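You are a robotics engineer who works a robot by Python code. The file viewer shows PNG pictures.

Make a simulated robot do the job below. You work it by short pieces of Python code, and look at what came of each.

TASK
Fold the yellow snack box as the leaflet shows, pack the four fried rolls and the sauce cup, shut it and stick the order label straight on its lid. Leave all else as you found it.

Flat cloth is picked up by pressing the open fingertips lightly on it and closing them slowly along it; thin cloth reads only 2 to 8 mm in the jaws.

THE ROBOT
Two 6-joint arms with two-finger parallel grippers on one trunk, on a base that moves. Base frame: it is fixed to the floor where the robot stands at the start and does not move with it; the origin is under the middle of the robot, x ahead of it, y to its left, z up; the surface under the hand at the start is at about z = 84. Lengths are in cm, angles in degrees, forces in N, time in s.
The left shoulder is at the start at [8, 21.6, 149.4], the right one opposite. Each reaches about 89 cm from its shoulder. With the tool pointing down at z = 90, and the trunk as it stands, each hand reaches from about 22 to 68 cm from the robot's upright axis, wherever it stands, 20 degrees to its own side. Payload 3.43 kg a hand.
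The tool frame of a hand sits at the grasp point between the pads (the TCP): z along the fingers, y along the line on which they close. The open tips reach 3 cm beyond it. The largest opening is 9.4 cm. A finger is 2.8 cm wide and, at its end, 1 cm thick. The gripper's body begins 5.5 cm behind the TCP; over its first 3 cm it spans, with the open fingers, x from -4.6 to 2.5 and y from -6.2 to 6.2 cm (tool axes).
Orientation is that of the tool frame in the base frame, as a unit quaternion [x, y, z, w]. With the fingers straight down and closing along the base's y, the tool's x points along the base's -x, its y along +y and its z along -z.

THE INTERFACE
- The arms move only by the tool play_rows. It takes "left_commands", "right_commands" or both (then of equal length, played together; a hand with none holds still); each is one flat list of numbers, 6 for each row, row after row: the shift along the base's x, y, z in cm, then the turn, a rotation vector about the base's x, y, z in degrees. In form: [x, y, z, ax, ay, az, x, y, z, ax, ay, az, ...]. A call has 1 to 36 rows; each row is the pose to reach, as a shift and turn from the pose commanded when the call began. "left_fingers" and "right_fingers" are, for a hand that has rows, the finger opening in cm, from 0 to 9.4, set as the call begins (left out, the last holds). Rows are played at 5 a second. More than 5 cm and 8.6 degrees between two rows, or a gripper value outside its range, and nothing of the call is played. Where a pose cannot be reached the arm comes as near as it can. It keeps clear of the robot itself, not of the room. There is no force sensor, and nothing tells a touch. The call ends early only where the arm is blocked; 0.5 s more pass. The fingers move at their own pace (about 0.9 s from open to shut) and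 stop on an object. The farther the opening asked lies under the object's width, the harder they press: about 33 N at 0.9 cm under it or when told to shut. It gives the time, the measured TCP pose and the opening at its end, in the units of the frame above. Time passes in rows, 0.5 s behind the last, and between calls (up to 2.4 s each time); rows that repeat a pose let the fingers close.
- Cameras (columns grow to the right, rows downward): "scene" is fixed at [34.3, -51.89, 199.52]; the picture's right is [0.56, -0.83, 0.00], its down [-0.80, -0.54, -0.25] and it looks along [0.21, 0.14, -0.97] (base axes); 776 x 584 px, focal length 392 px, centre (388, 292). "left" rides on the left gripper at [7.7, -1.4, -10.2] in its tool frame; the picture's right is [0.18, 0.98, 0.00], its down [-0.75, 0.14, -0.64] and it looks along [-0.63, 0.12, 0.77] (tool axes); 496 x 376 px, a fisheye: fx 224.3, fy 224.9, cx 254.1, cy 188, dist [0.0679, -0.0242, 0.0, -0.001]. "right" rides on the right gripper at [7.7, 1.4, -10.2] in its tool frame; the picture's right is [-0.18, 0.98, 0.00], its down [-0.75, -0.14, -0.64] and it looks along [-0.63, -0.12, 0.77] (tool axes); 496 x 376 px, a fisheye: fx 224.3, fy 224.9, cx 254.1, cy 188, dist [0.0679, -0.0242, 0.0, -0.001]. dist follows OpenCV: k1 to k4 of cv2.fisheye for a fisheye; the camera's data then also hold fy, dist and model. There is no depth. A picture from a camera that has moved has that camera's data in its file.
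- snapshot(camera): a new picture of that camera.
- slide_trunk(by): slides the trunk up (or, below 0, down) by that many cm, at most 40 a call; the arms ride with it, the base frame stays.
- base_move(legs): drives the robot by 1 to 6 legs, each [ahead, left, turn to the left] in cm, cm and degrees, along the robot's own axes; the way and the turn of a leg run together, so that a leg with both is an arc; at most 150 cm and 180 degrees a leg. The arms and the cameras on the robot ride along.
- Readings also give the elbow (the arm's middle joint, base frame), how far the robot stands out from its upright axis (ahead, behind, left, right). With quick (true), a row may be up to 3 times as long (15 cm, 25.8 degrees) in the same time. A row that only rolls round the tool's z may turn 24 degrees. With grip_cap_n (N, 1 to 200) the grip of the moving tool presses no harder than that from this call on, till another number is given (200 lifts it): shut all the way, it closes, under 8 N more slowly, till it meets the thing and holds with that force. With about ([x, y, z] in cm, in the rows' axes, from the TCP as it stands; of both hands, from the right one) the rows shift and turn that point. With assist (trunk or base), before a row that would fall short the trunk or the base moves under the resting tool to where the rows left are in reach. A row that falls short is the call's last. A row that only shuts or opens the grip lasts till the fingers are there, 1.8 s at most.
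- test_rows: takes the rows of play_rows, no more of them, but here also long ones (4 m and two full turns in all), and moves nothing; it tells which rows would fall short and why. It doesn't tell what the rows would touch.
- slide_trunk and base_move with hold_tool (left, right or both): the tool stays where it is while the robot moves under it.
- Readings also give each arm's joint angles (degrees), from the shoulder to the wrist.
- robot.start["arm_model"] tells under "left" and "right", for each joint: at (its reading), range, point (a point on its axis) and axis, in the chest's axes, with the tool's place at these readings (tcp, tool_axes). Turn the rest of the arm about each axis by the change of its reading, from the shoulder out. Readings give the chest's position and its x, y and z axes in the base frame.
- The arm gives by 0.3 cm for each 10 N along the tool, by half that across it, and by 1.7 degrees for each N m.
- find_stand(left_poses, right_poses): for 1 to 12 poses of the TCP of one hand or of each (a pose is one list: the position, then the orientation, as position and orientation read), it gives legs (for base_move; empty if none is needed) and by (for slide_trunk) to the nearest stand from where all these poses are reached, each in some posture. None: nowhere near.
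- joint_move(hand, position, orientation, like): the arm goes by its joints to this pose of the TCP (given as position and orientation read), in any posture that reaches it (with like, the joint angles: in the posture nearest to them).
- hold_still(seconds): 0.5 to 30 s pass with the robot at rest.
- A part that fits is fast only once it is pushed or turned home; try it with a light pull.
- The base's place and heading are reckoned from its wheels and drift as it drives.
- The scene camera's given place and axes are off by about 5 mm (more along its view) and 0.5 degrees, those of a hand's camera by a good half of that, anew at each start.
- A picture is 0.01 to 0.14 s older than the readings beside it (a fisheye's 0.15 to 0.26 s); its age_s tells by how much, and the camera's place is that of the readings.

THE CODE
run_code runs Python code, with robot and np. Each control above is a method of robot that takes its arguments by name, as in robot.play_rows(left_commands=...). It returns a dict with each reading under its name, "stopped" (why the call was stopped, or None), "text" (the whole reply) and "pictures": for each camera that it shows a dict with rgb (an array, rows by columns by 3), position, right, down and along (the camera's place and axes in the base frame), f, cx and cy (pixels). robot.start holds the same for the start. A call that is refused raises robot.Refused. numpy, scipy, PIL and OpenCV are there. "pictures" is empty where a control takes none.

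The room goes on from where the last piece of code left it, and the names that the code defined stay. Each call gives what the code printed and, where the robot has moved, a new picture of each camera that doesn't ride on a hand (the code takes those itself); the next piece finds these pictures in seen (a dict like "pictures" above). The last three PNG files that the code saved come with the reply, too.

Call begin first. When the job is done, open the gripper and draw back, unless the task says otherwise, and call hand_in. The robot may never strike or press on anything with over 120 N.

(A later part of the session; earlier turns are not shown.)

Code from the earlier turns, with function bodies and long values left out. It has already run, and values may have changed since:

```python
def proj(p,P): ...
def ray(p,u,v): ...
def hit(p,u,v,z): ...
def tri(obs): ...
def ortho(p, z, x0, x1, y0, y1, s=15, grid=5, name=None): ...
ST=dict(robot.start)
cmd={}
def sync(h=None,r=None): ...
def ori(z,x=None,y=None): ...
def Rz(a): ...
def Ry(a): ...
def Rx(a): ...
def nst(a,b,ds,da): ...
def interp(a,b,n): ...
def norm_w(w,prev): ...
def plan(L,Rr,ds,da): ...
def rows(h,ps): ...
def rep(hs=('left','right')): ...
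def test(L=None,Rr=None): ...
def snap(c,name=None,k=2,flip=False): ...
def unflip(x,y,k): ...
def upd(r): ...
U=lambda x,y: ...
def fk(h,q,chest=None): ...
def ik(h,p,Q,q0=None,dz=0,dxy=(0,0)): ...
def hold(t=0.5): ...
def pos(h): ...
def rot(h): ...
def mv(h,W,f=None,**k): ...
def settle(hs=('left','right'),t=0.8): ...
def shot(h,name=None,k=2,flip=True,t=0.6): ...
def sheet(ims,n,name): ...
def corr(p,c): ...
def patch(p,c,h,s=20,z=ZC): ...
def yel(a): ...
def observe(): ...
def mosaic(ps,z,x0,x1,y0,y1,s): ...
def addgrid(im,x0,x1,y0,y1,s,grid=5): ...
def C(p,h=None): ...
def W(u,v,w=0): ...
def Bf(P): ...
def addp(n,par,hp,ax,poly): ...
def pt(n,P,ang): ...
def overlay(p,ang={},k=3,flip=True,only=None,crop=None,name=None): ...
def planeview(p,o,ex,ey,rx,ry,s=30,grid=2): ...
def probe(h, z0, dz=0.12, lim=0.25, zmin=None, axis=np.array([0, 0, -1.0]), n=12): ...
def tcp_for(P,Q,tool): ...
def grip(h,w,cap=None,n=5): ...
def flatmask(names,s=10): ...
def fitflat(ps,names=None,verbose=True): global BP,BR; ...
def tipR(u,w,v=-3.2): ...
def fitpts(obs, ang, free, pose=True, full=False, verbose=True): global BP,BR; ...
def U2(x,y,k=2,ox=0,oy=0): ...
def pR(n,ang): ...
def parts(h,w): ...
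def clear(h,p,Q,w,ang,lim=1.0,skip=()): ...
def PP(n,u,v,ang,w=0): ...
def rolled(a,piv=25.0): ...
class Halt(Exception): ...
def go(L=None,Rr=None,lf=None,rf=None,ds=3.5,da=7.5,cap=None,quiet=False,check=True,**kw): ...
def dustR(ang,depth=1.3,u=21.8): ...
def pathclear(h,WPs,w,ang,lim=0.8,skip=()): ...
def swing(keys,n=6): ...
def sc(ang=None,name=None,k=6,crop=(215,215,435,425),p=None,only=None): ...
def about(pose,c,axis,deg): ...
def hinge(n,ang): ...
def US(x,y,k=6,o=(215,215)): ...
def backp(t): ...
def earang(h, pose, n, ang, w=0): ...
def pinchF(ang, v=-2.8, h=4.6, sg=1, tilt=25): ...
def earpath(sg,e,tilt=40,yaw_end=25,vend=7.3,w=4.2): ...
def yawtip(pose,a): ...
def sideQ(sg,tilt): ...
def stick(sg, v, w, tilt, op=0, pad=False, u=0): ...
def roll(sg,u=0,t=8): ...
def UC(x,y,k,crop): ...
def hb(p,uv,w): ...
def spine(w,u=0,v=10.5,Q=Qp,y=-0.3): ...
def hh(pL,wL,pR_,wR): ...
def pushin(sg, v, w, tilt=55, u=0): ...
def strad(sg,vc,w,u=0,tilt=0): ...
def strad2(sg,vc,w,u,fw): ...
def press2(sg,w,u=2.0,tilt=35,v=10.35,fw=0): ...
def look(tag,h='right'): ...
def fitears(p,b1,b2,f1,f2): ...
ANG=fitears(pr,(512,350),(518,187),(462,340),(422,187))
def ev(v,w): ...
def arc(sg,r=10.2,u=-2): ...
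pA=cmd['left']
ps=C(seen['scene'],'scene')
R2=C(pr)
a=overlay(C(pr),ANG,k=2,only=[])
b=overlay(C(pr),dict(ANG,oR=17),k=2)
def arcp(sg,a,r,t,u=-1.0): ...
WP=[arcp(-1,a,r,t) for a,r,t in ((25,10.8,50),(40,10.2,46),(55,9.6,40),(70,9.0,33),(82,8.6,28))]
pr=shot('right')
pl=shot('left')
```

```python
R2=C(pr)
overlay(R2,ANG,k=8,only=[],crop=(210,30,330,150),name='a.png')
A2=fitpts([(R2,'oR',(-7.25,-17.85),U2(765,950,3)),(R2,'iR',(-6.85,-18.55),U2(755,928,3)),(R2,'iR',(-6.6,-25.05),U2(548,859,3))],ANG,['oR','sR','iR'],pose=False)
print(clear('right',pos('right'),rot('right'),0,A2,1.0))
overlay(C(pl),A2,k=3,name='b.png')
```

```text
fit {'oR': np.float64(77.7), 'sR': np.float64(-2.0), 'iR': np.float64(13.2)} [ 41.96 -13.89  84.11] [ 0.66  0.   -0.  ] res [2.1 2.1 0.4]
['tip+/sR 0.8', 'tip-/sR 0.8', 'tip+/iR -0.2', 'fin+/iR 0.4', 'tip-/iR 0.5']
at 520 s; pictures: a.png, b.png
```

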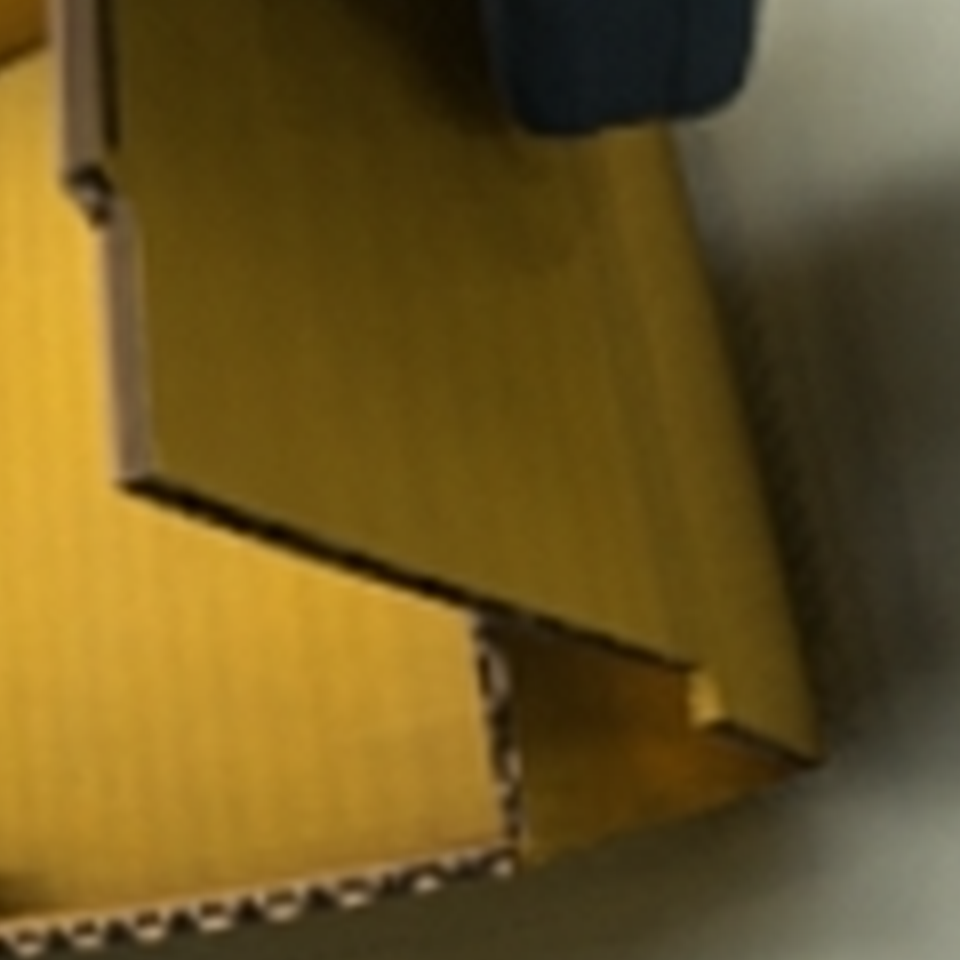

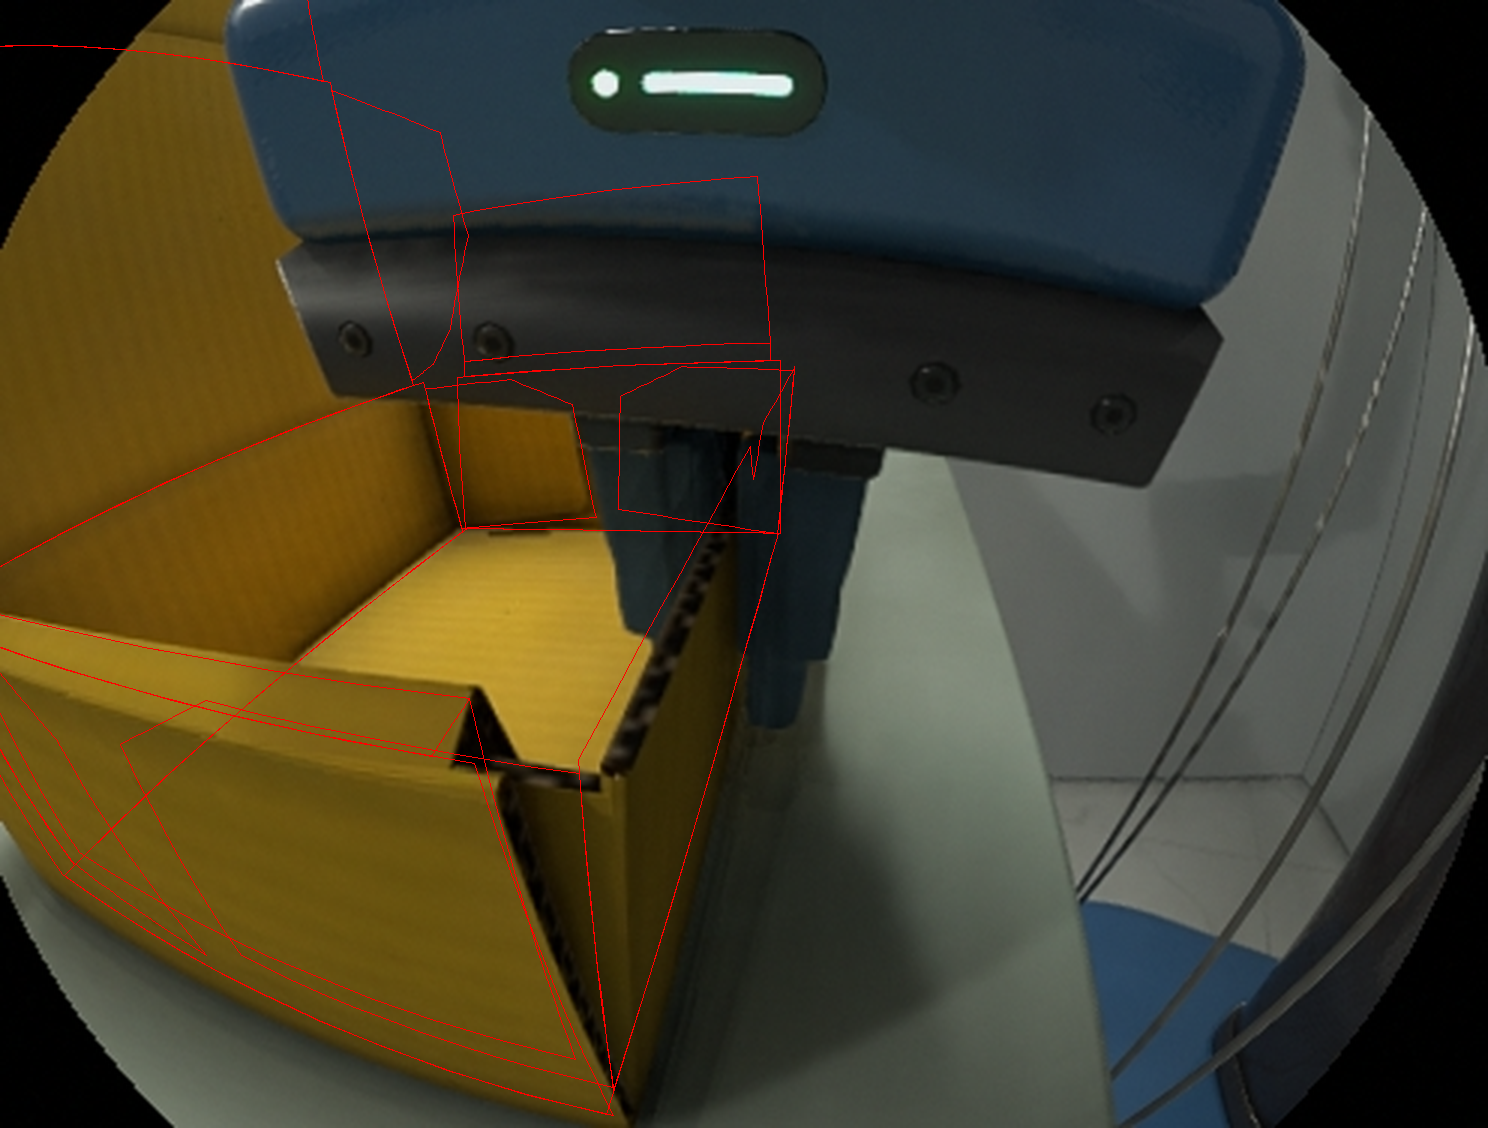

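```python
c,ax=hinge('F',ANG);pA2=cmd['left']
mv('left',[about(pA2,c,ax,6.0)],da=2);ANG['F']=89
def topp(sg,phi,t,rho=1.3,u=-1.0):
    f=np.radians(phi);return stick(sg,10.95-rho*np.sin(f)+0.15*np.cos(f),6.9+rho*np.cos(f)+0.15*np.sin(f),t,u=u)
WP=[topp(-1,0,27),topp(-1,25,18),topp(-1,50,6),topp(-1,75,-7),topp(-1,95,-17),topp(-1,105,-22)]
test(None,WP);print([hh(cmd['left'],0.7,p,0) for p in WP])
ims=[];PS=[]
for p in WP[:3]:
    mv('right',[p],ds=0.5,da=3)
    q=shot('right');PS.append(q);ims.append(overlay(C(q),ANG,k=5,only=[],crop=(210,20,380,150)))
sheet(ims,2,'a.png')
```

```text
left p [ 34.7  -11.15  88.71] err [ 0.22 -0.05  0.36] aerr [-0.1 -0.1  0.4] w 0.71 j [3.2, -8.4, 0.0, 96.3, 25.1, -88.0, -93.2]
every row is in reach
[(np.float64(12.9), 'lump/tip+'), (np.float64(12.1), 'lump/body'), (np.float64(9.7), 'lump/body'), (np.float64(7.3), 'lump/body'), (np.float64(5.5), 'lump/body'), (np.float64(4.8), 'lump/body')]
right p [ 40.97 -27.3   94.59] err [-0.15 -0.    0.08] aerr [-0.   0.2  0.1] w 0.0 j [-15.9, 4.4, 0.0, 92.6, 26.1, -89.6, 16.7]
right p [ 41.03 -26.28  94.91] err [-0.08  0.08  0.13] aerr [-0.3 -0.1 -0.2] w 0.0 j [-21.6, 6.3, 0.0, 93.1, 16.4, -92.8, 22.9]
right p [ 41.1  -25.42  95.14] err [ 0.   -0.11  0.31] aerr [-0.4  0.2 -0.5] w 0.0 j [-28.1, 10.0, 0.0, 90.4, 5.1, -97.9, 28.6]
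at 526 s; pictures: scene, a.png
```

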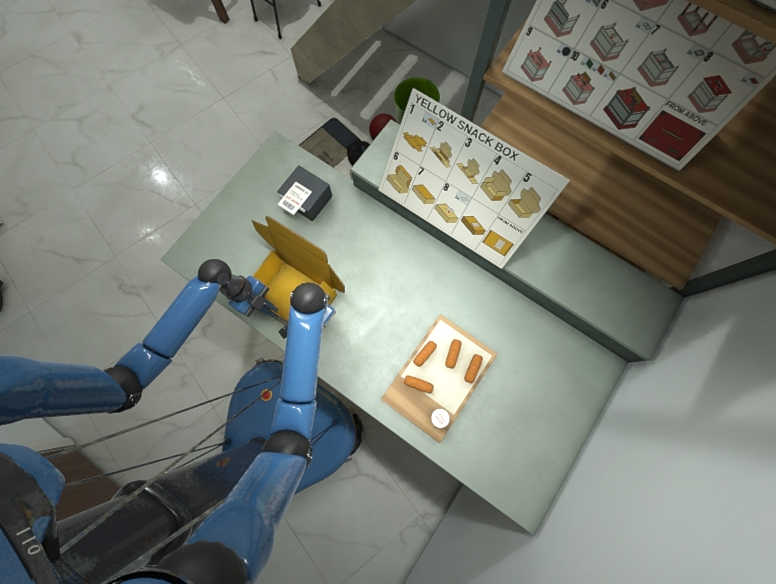

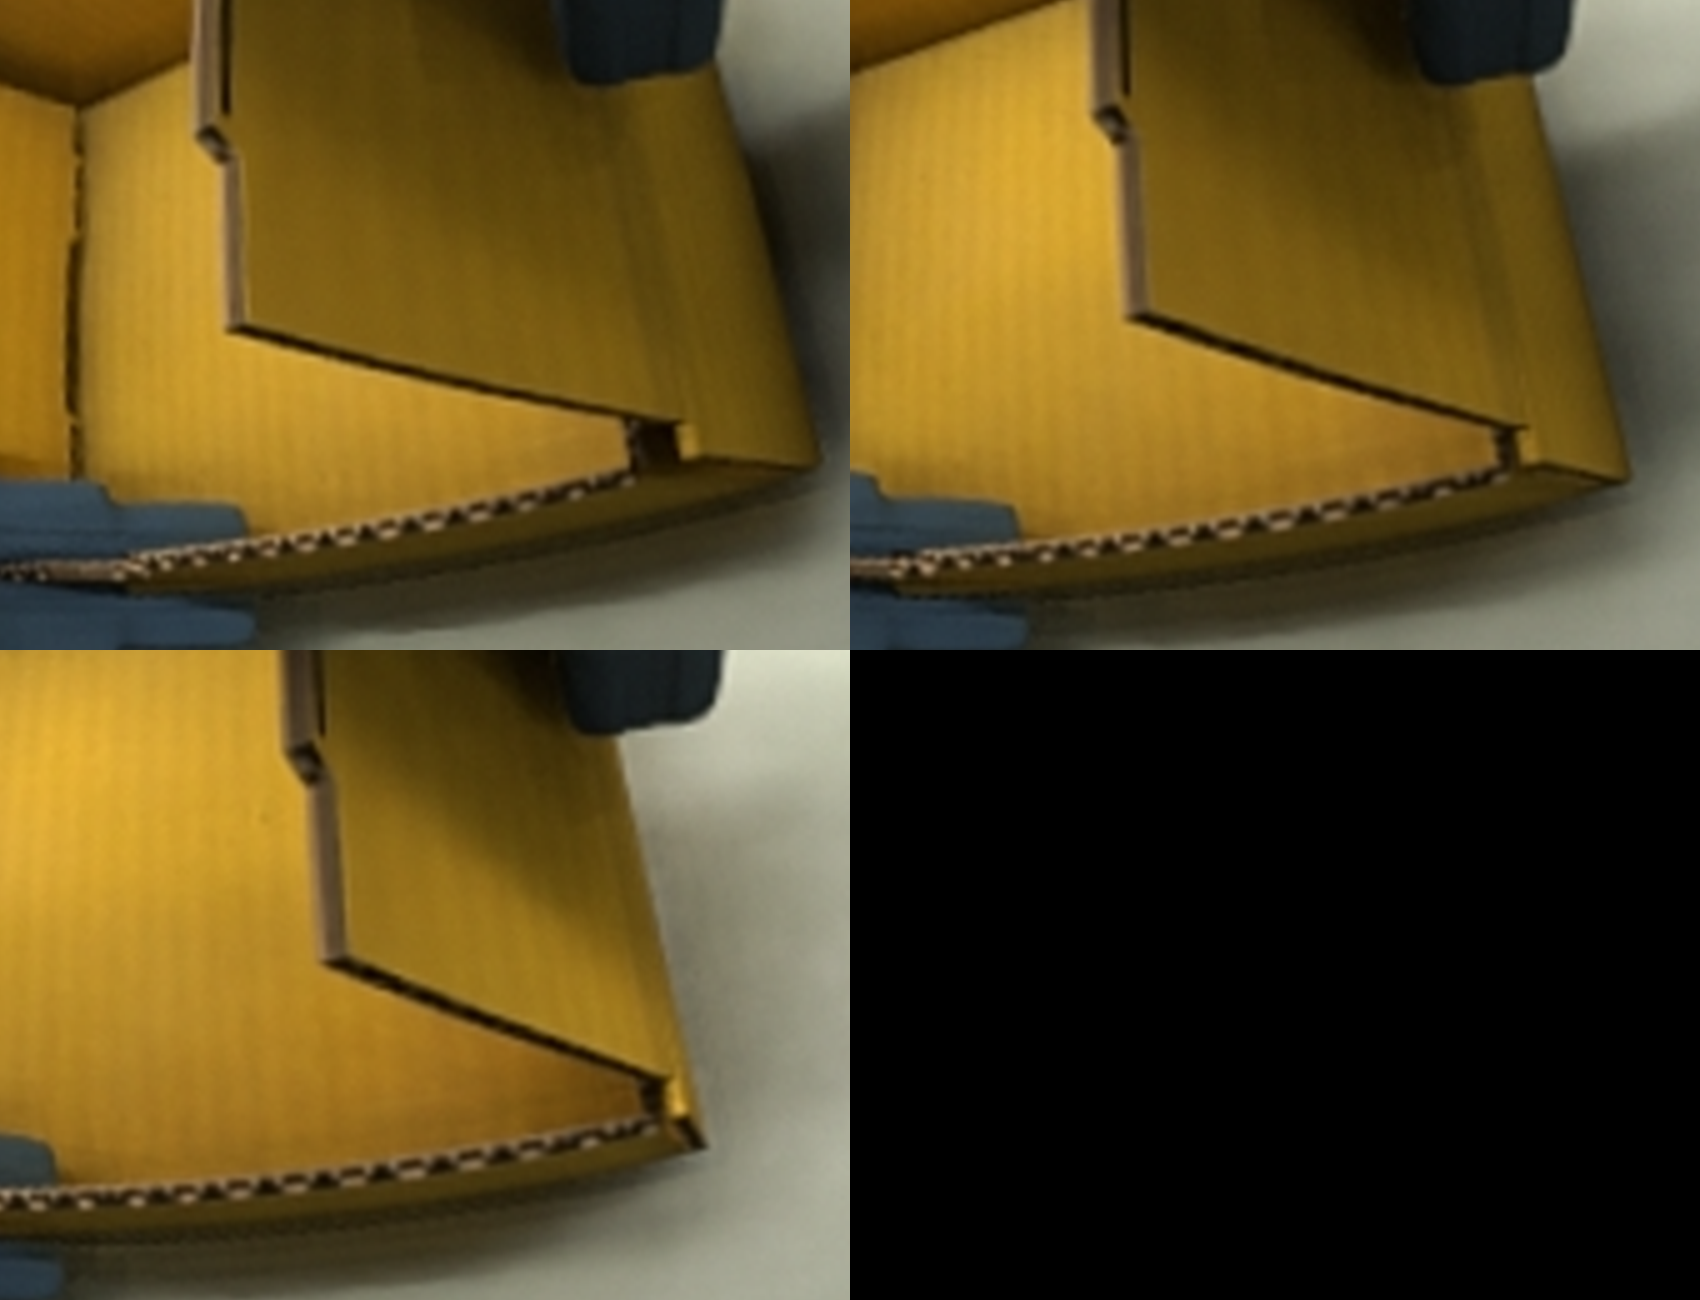

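```python
cr=(210,20,380,150)
def fitR(q,e,s,o,free=('oR','sR','iR'),cr=cr,k=5):
    q=C(q);return fitpts([(q,'oR',(-7.25,-17.85),UC(*o,k,cr)),(q,'iR',(-6.85,-18.55),UC(*s,k,cr)),(q,'iR',(-6.6,-25.05),UC(*e,k,cr))],ANG,list(free),pose=False)
fitR(PS[0],(236,327),(682,422),(688,458));fitR(PS[1],(1136-850,317),(1524-850,428),(1528-850,462));A2=fitR(PS[2],(334,312),(668,430),(680,467))
ims=[];PS=[]
for p in WP[3:5]:
    mv('right',[p],ds=0.5,da=3)
    q=shot('right');PS.append(q);ims.append(overlay(C(q),ANG,k=5,only=[],crop=(210,20,380,150)))
sheet(ims,2,'a.png');sc(ANG,'s.png',crop=(195,195,415,405),only=['base'])
```

```text
fit {'oR': np.float64(87.2), 'sR': np.float64(-18.9), 'iR': np.float64(29.2)} [ 41.96 -13.89  84.11] [ 0.66  0.   -0.  ] res [0.2 0.7 3.3]
fit {'oR': np.float64(90.9), 'sR': np.float64(-21.2), 'iR': np.float64(31.6)} [ 41.96 -13.89  84.11] [ 0.66  0.   -0.  ] res [1.9 3.2 0.9]
fit {'oR': np.float64(91.8), 'sR': np.float64(1.1), 'iR': np.float64(15.1)} [ 41.96 -13.89  84.11] [ 0.66  0.   -0.  ] res [0.7 0.8 2.1]
right p [ 41.06 -24.46  95.22] err [-0.02 -0.15  0.62] aerr [-0.2 -0.2 -0.2] w 0.0 j [-34.6, 14.6, 0.0, 84.1, -6.3, -102.6, 33.0]
right p [ 41.06 -23.55  95.  ] err [-0.02  0.12  0.78] aerr [-0.1 -0.2 -0.2] w 0.0 j [-38.9, 19.0, 0.0, 75.9, -13.9, -105.3, 36.0]
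at 529 s; pictures: scene, a.png, s.png
```

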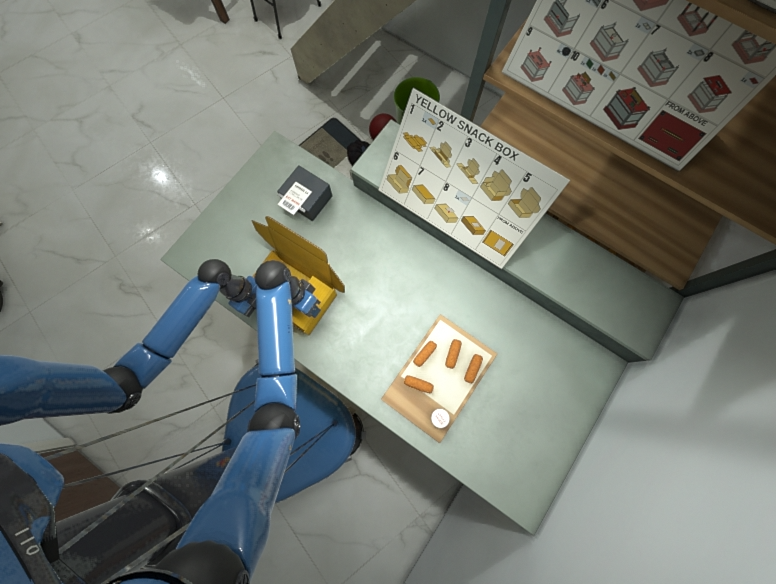

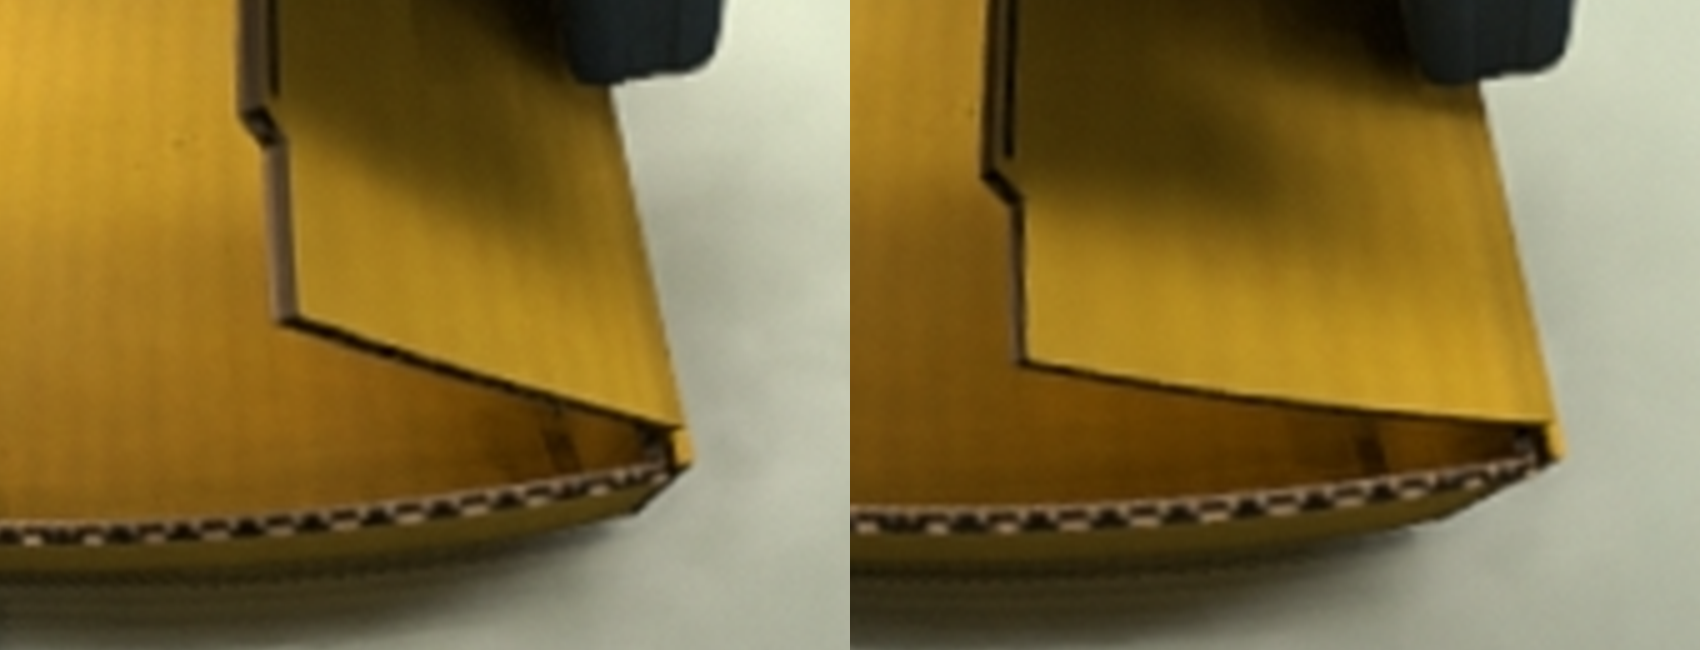

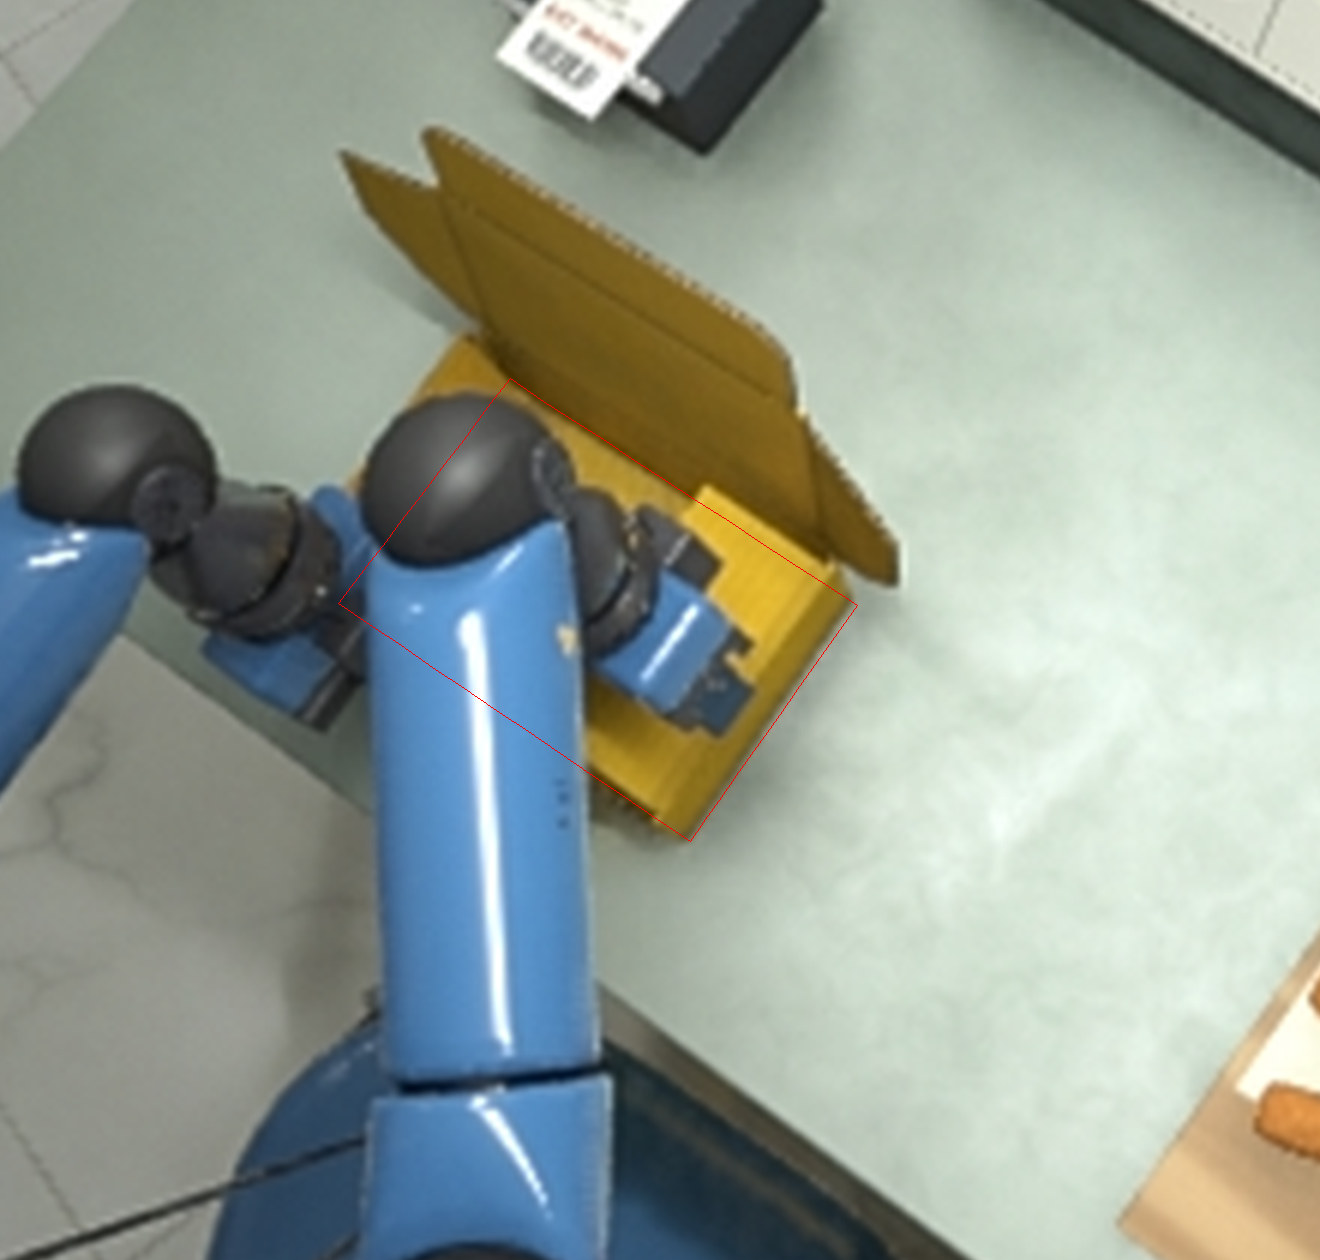

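```python
fitR(PS[0],(290,320),(682,426),(685,463));A2=fitR(PS[1],(172,362),(700,424),(705,460))
print(np.round(Bf(pos('right')+rot('right').apply([0,1.05,3])),2))
overlay(C(PS[1]),A2,k=12,only=[],crop=(220,35,290,130),name='a.png')
overlay(C(PS[1]),A2,k=12,only=['oR','sR','iR','F'],crop=(220,35,290,130),name='b.png')
```

```text
fit {'oR': np.float64(91.7), 'sR': np.float64(3.5), 'iR': np.float64(31.3)} [ 41.96 -13.89  84.11] [ 0.66  0.   -0.  ] res [1.9 2.7 1.7]
fit {'oR': np.float64(91.8), 'sR': np.float64(17.6), 'iR': np.float64(43.0)} [ 41.96 -13.89  84.11] [ 0.66  0.   -0.  ] res [1.9 2.9 0.1]
[-1.   -9.51  7.69]
at 529 s; pictures: a.png, b.png
```

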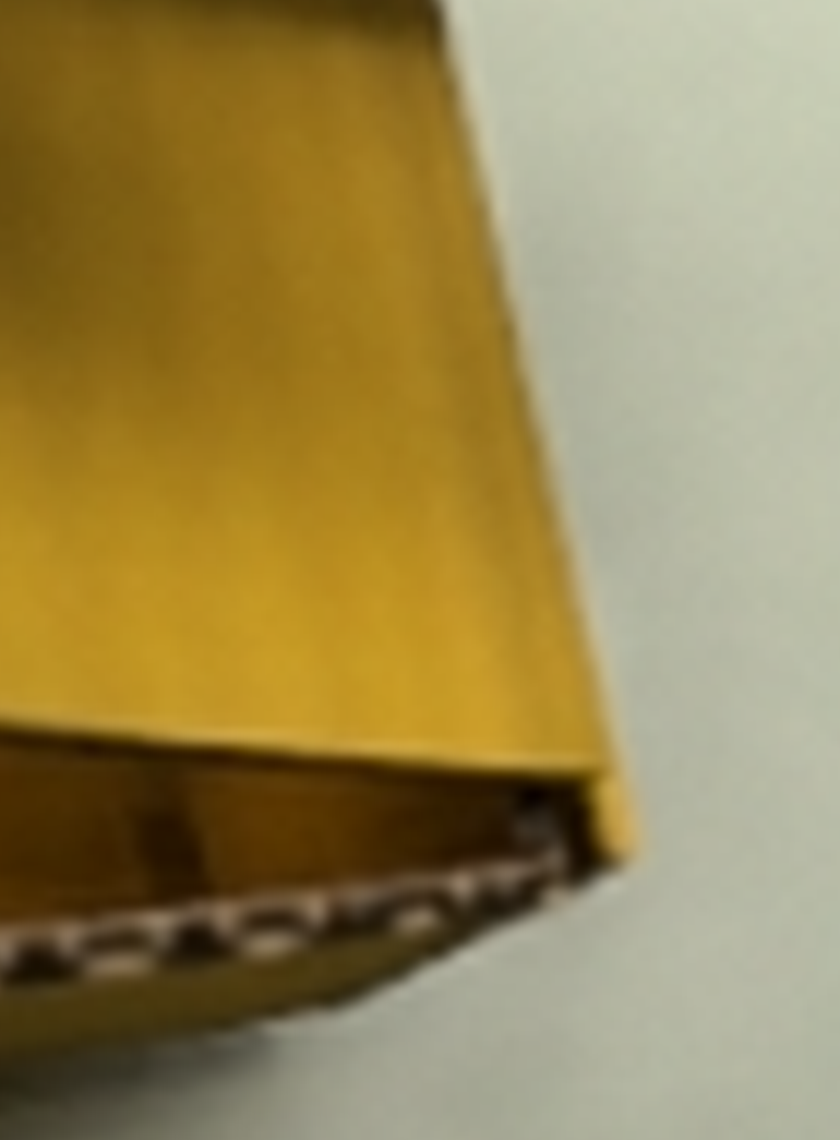

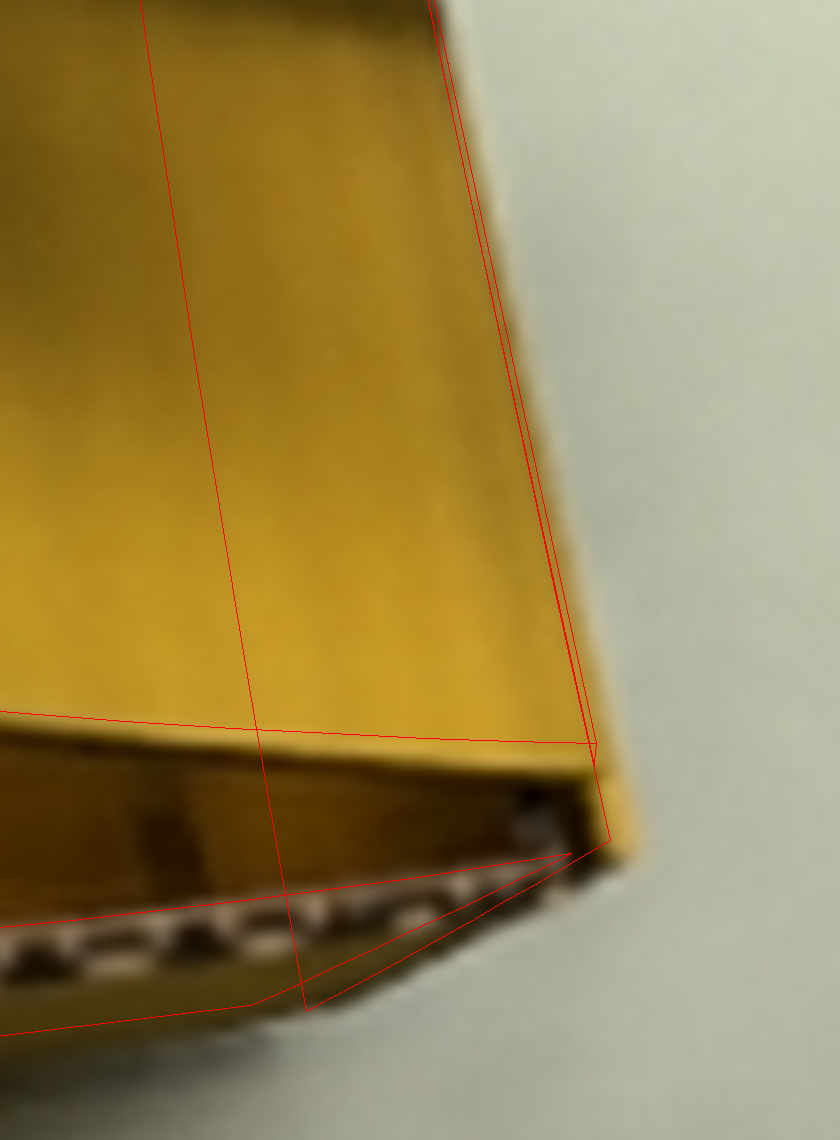

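```python
ims=[];PS=[]
for v,w,t in ((9.45,6.55,-19),(9.35,6.15,-21),(9.3,5.8,-23),(9.3,5.5,-24)):
    mv('right',[stick(-1,v,w,t,u=-1)],ds=0.3,da=2,quiet=True)
    q=shot('right');PS.append(q);ims.append(overlay(C(q),ANG,k=5,only=[],crop=(210,20,380,150)))
    lag=pos('right')-cmd['right'][0]
    print(np.round(Bf(pos('right')+rot('right').apply([0,1.05,3])),2),np.round(lag,2))
    if lag[2]>1.25: break
sheet(ims,2,'a.png');pl=shot('left','l.png')
```

```text
[-1.09 -9.26  7.14] [-0.1   0.2   0.59]
[-1.1  -9.15  6.72] [-0.12  0.23  0.57]
[-1.13 -9.21  6.63] [-0.15  0.12  0.83]
[-1.05 -9.25  6.51] [-0.05  0.09  1.  ]
at 536 s; pictures: scene, a.png, l.png
```

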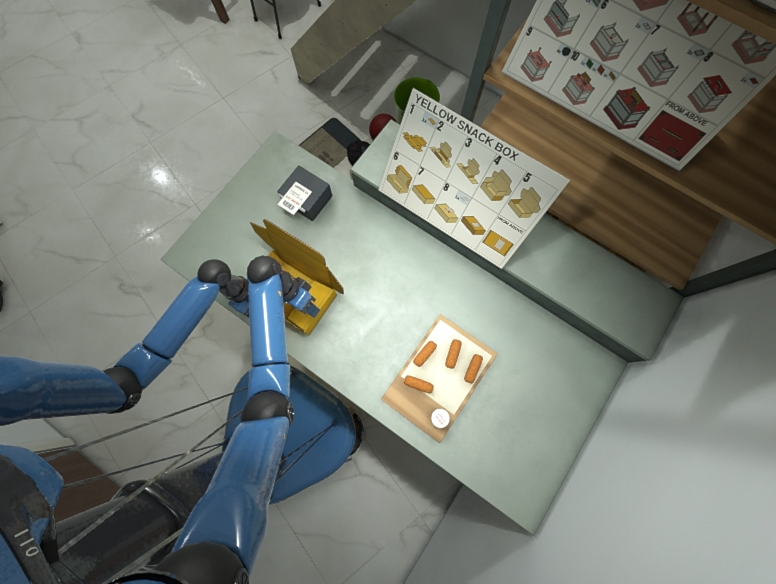

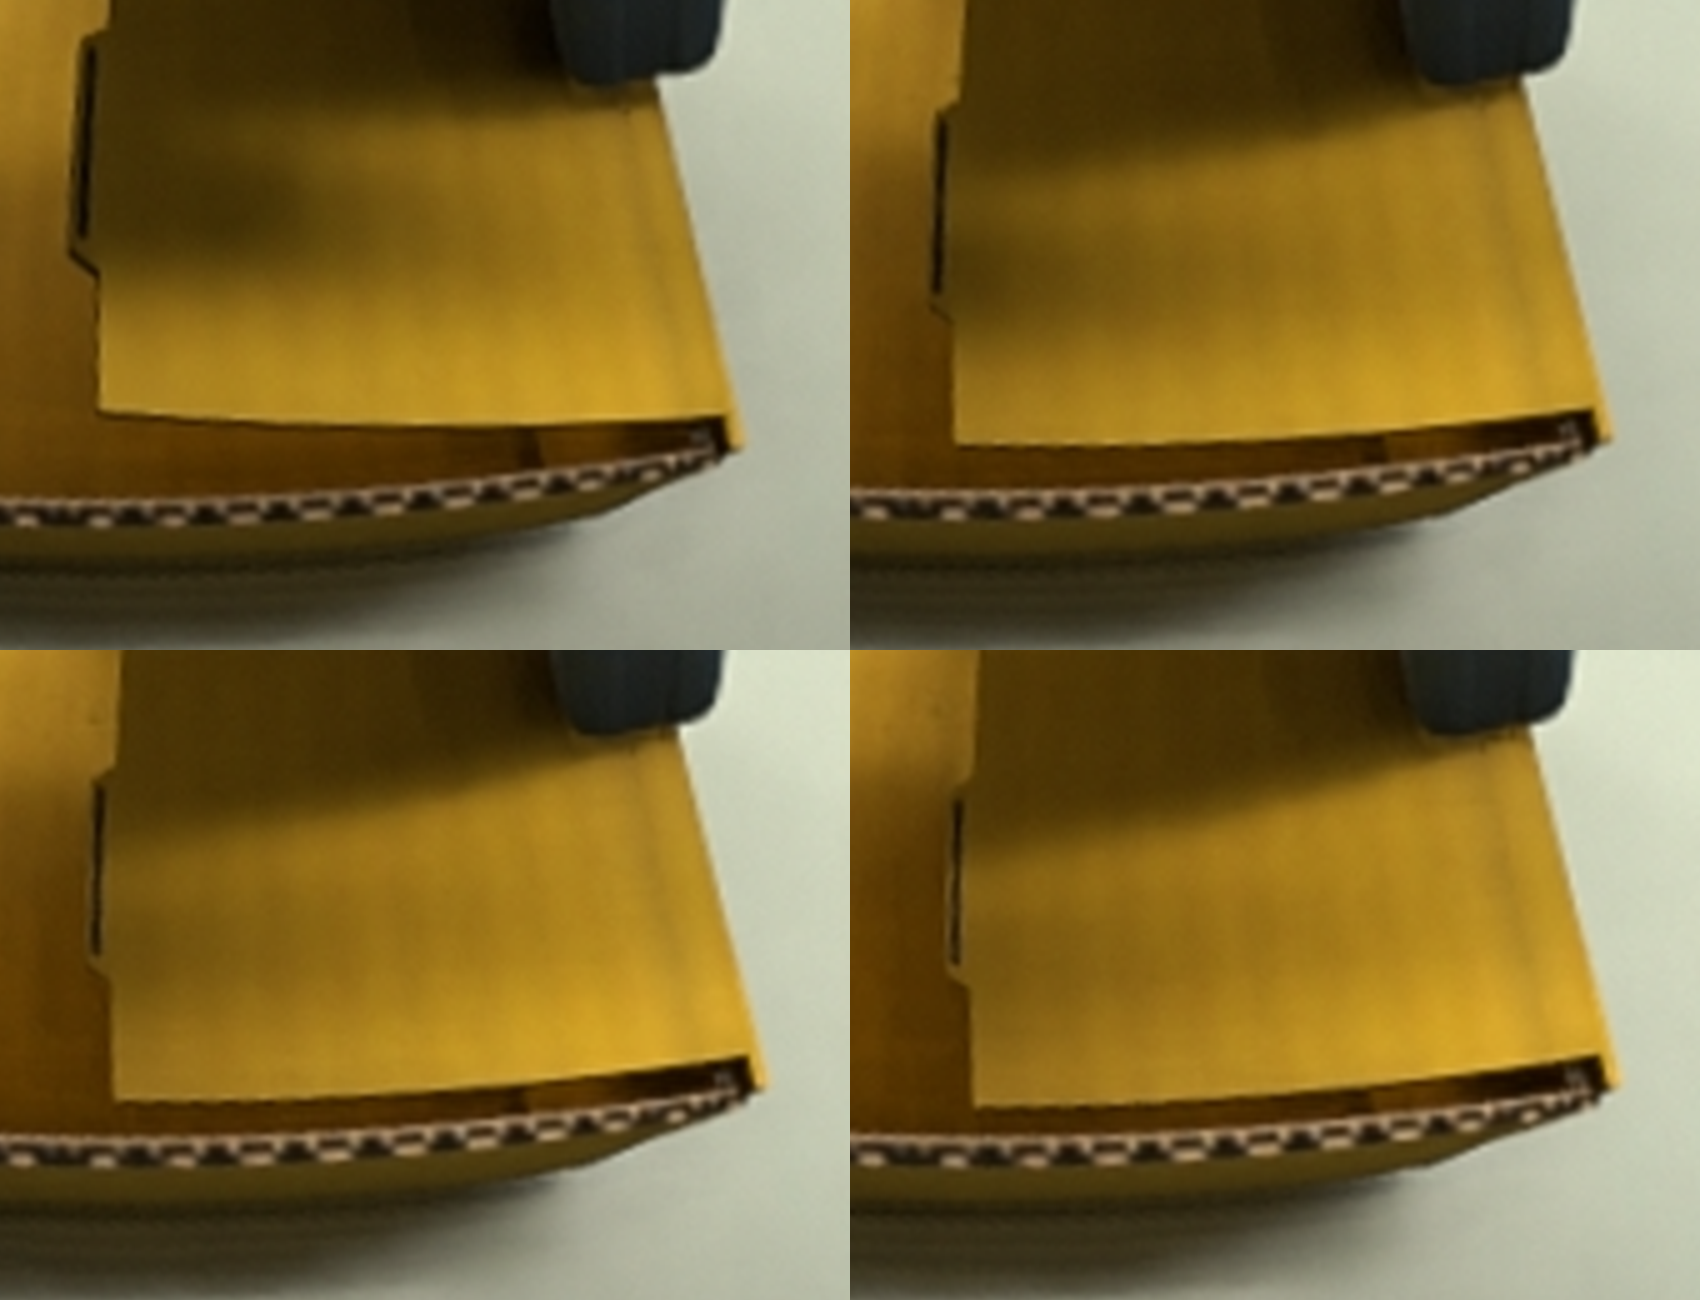

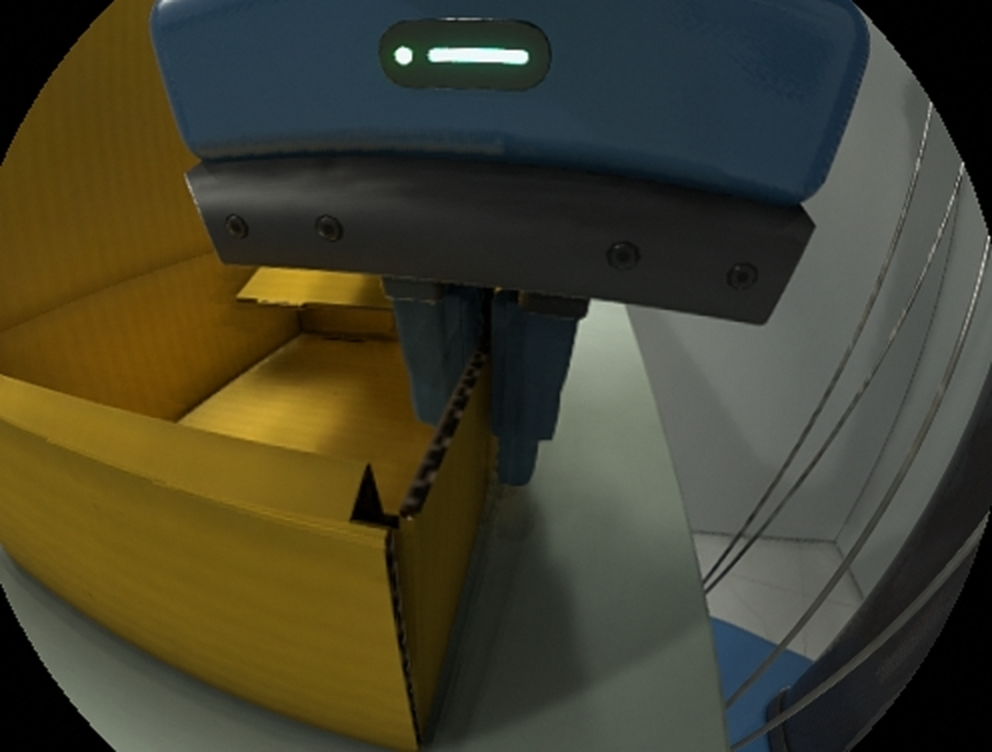

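```python
mv('right',[stick(-1,9.3,6.3,-24,u=-1)],ds=0.4,quiet=True)
grip('right',2.5,n=3);grip('right',5.0,n=3)
ANG.update(oR=90,sR=98,iR=25)
WP=[stick(-1,v,w,t,5.0,True,-0.5) for v,w,t in ((7.5,5.5,-14),(7.2,4.6,-5),(7.3,3.5,0))]
for p in WP: print(hh(cmd['left'],0.7,p,5),clear('right',*p,5,ANG,0.8))
mv('right',WP,ds=0.6,da=3)
q=shot('right');overlay(C(q),ANG,k=3,only=[],name='a.png');pl=shot('left','l.png')
```

```text
right width 2.46 t 538.0 
right width 5.03 t 539.4 
(np.float64(5.2), 'lump/body') ['tip+/iR 0.3']
(np.float64(5.8), 'lump/body') ['tip+/iR -0.1']
(np.float64(6.4), 'lump/body') ['tip+/iR -0.5']
right p [ 41.51 -23.6   90.93] err [-0.07  0.1   0.32] aerr [-0.2 -0.   0. ] w 5.07 j [-32.3, 13.9, 0.0, 77.6, -0.2, -91.6, 31.6]
at 543 s; pictures: scene, a.png, l.png
```

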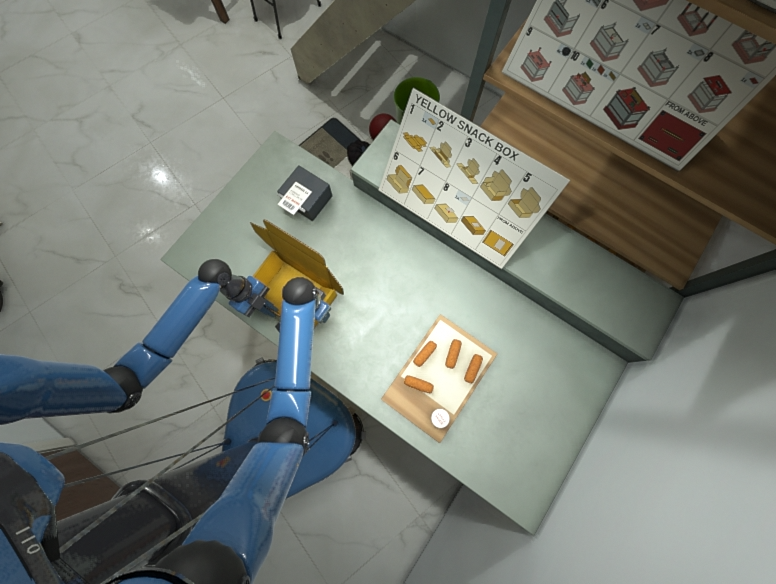

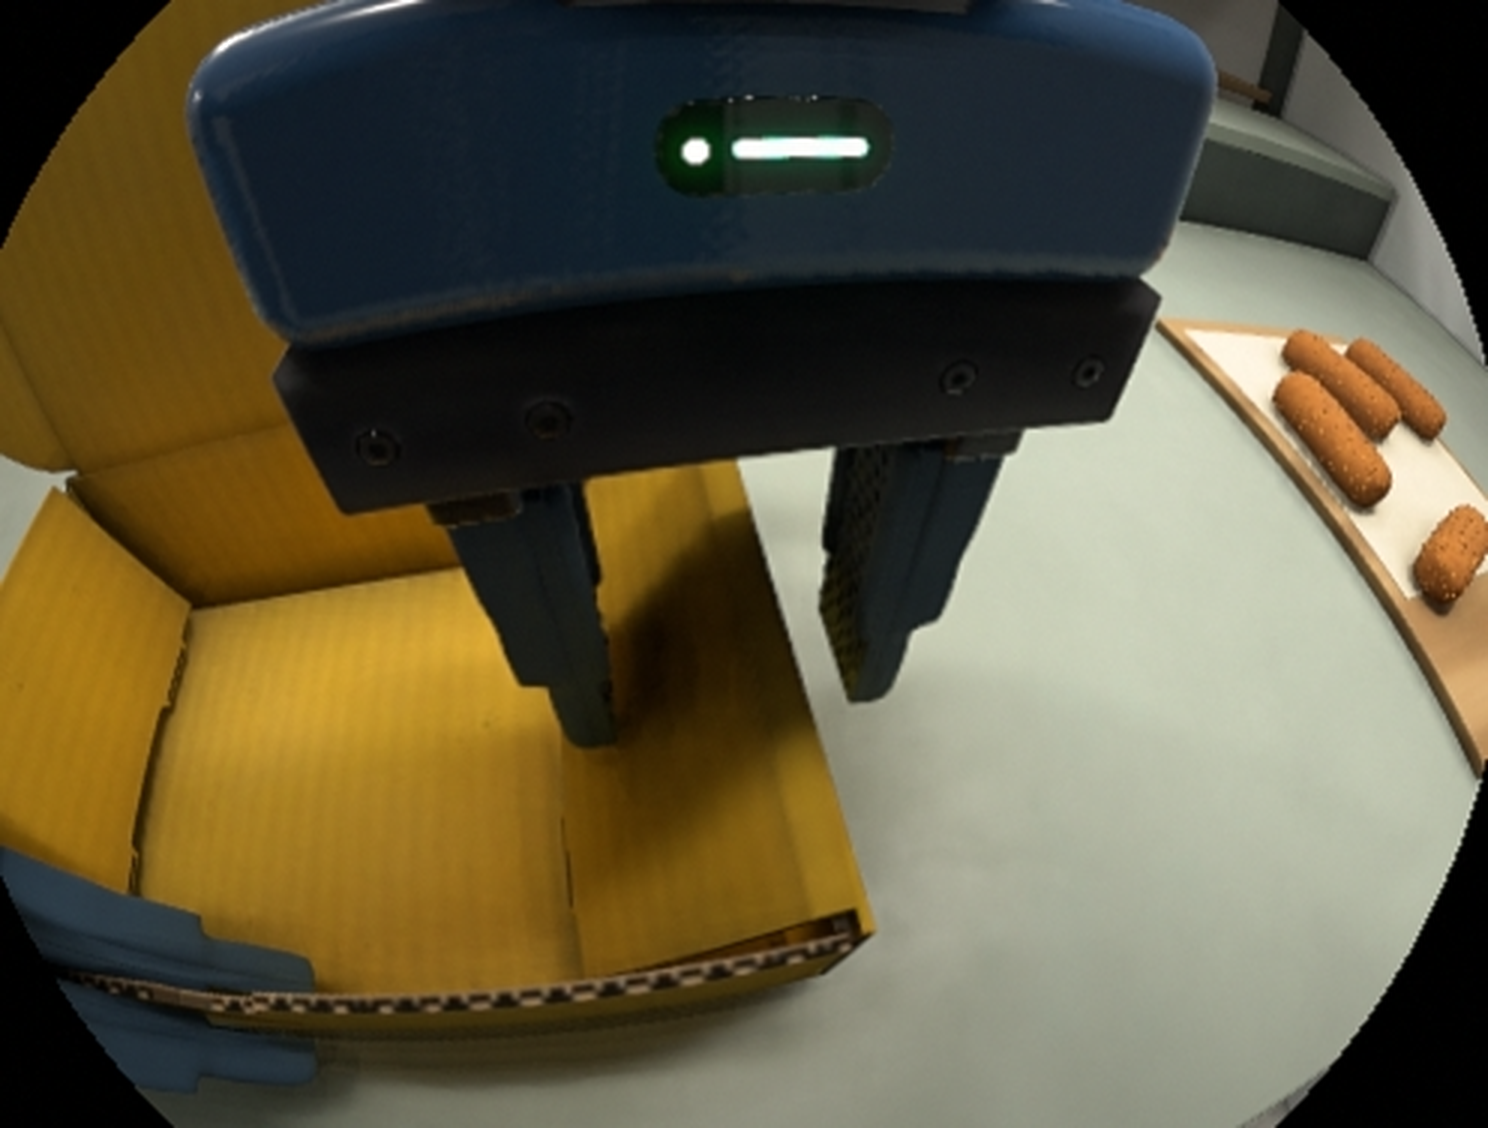

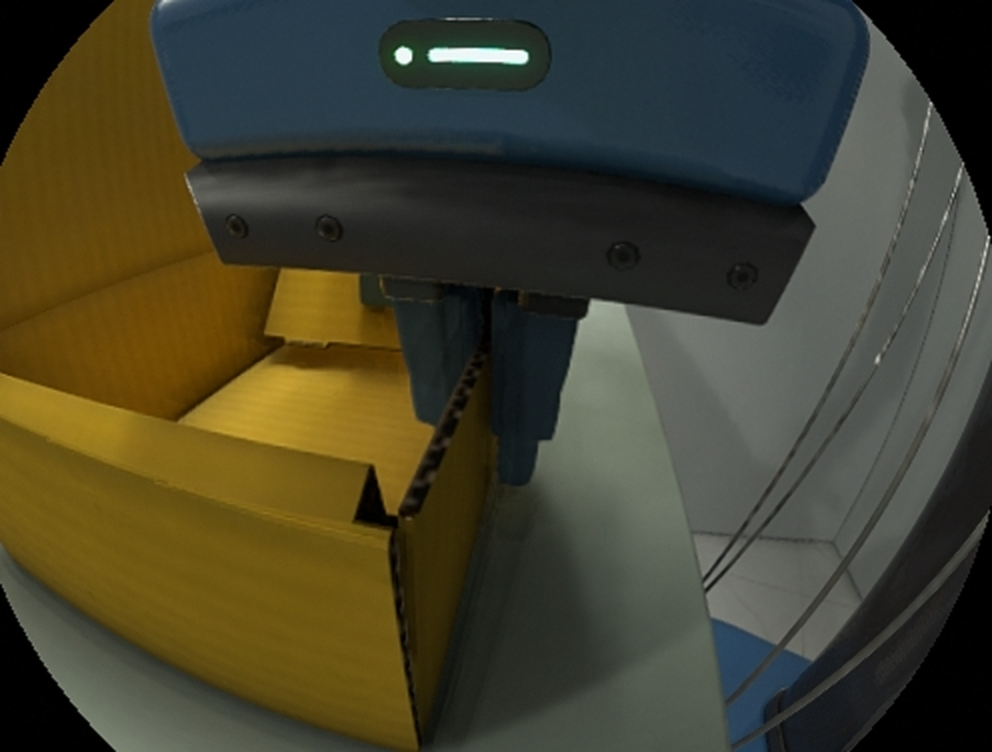

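```python
ims=[]
def lk(tag):
    p=shot('left',t=0.5);ims.append(overlay(C(p),ANG,k=7,only=[],crop=(285,175,385,250)))
    print(tag,ST['right_grip_width'],np.round(Bf(pos('right')),2),np.round(pos('right')-cmd['right'][0],2))
for vc,op,w in ((10.0,4,2.7),(10.3,3,2.0),(10.5,2.1,1.5),(10.62,1.45,1.3),(10.62,0,1.3)):
    mv('right',[strad(-1,vc,w,-0.3)]*4,f=op,quiet=True);lk(op)
q=shot('right');overlay(C(q),ANG,k=3,only=[],name='b.png')
mv('right',[strad(-1,10.4,1.3,-0.3)]*4,f=3.2,quiet=True);lk('open')
q=shot('right');overlay(C(q),ANG,k=3,only=[],name='c.png')
sheet(ims,3,'a.png')
```

```text
4 3.99 [-0.54 -9.96  5.78] [-0.24  0.03  0.08]
3 3.1 [ -0.35 -10.21   5.22] [-0.05  0.09  0.22]
2.1 2.54 [-0.47 -9.97  4.99] [-0.17  0.52  0.49]
1.45 2.12 [ -0.48 -10.12   5.18] [-0.19  0.49  0.88]
0 1.65 [ -0.38 -10.42   5.1 ] [-0.09  0.19  0.8 ]
open 3.22 [ -0.36 -10.42   4.37] [-0.06 -0.02  0.07]
at 553 s; pictures: scene, b.png, c.png
```

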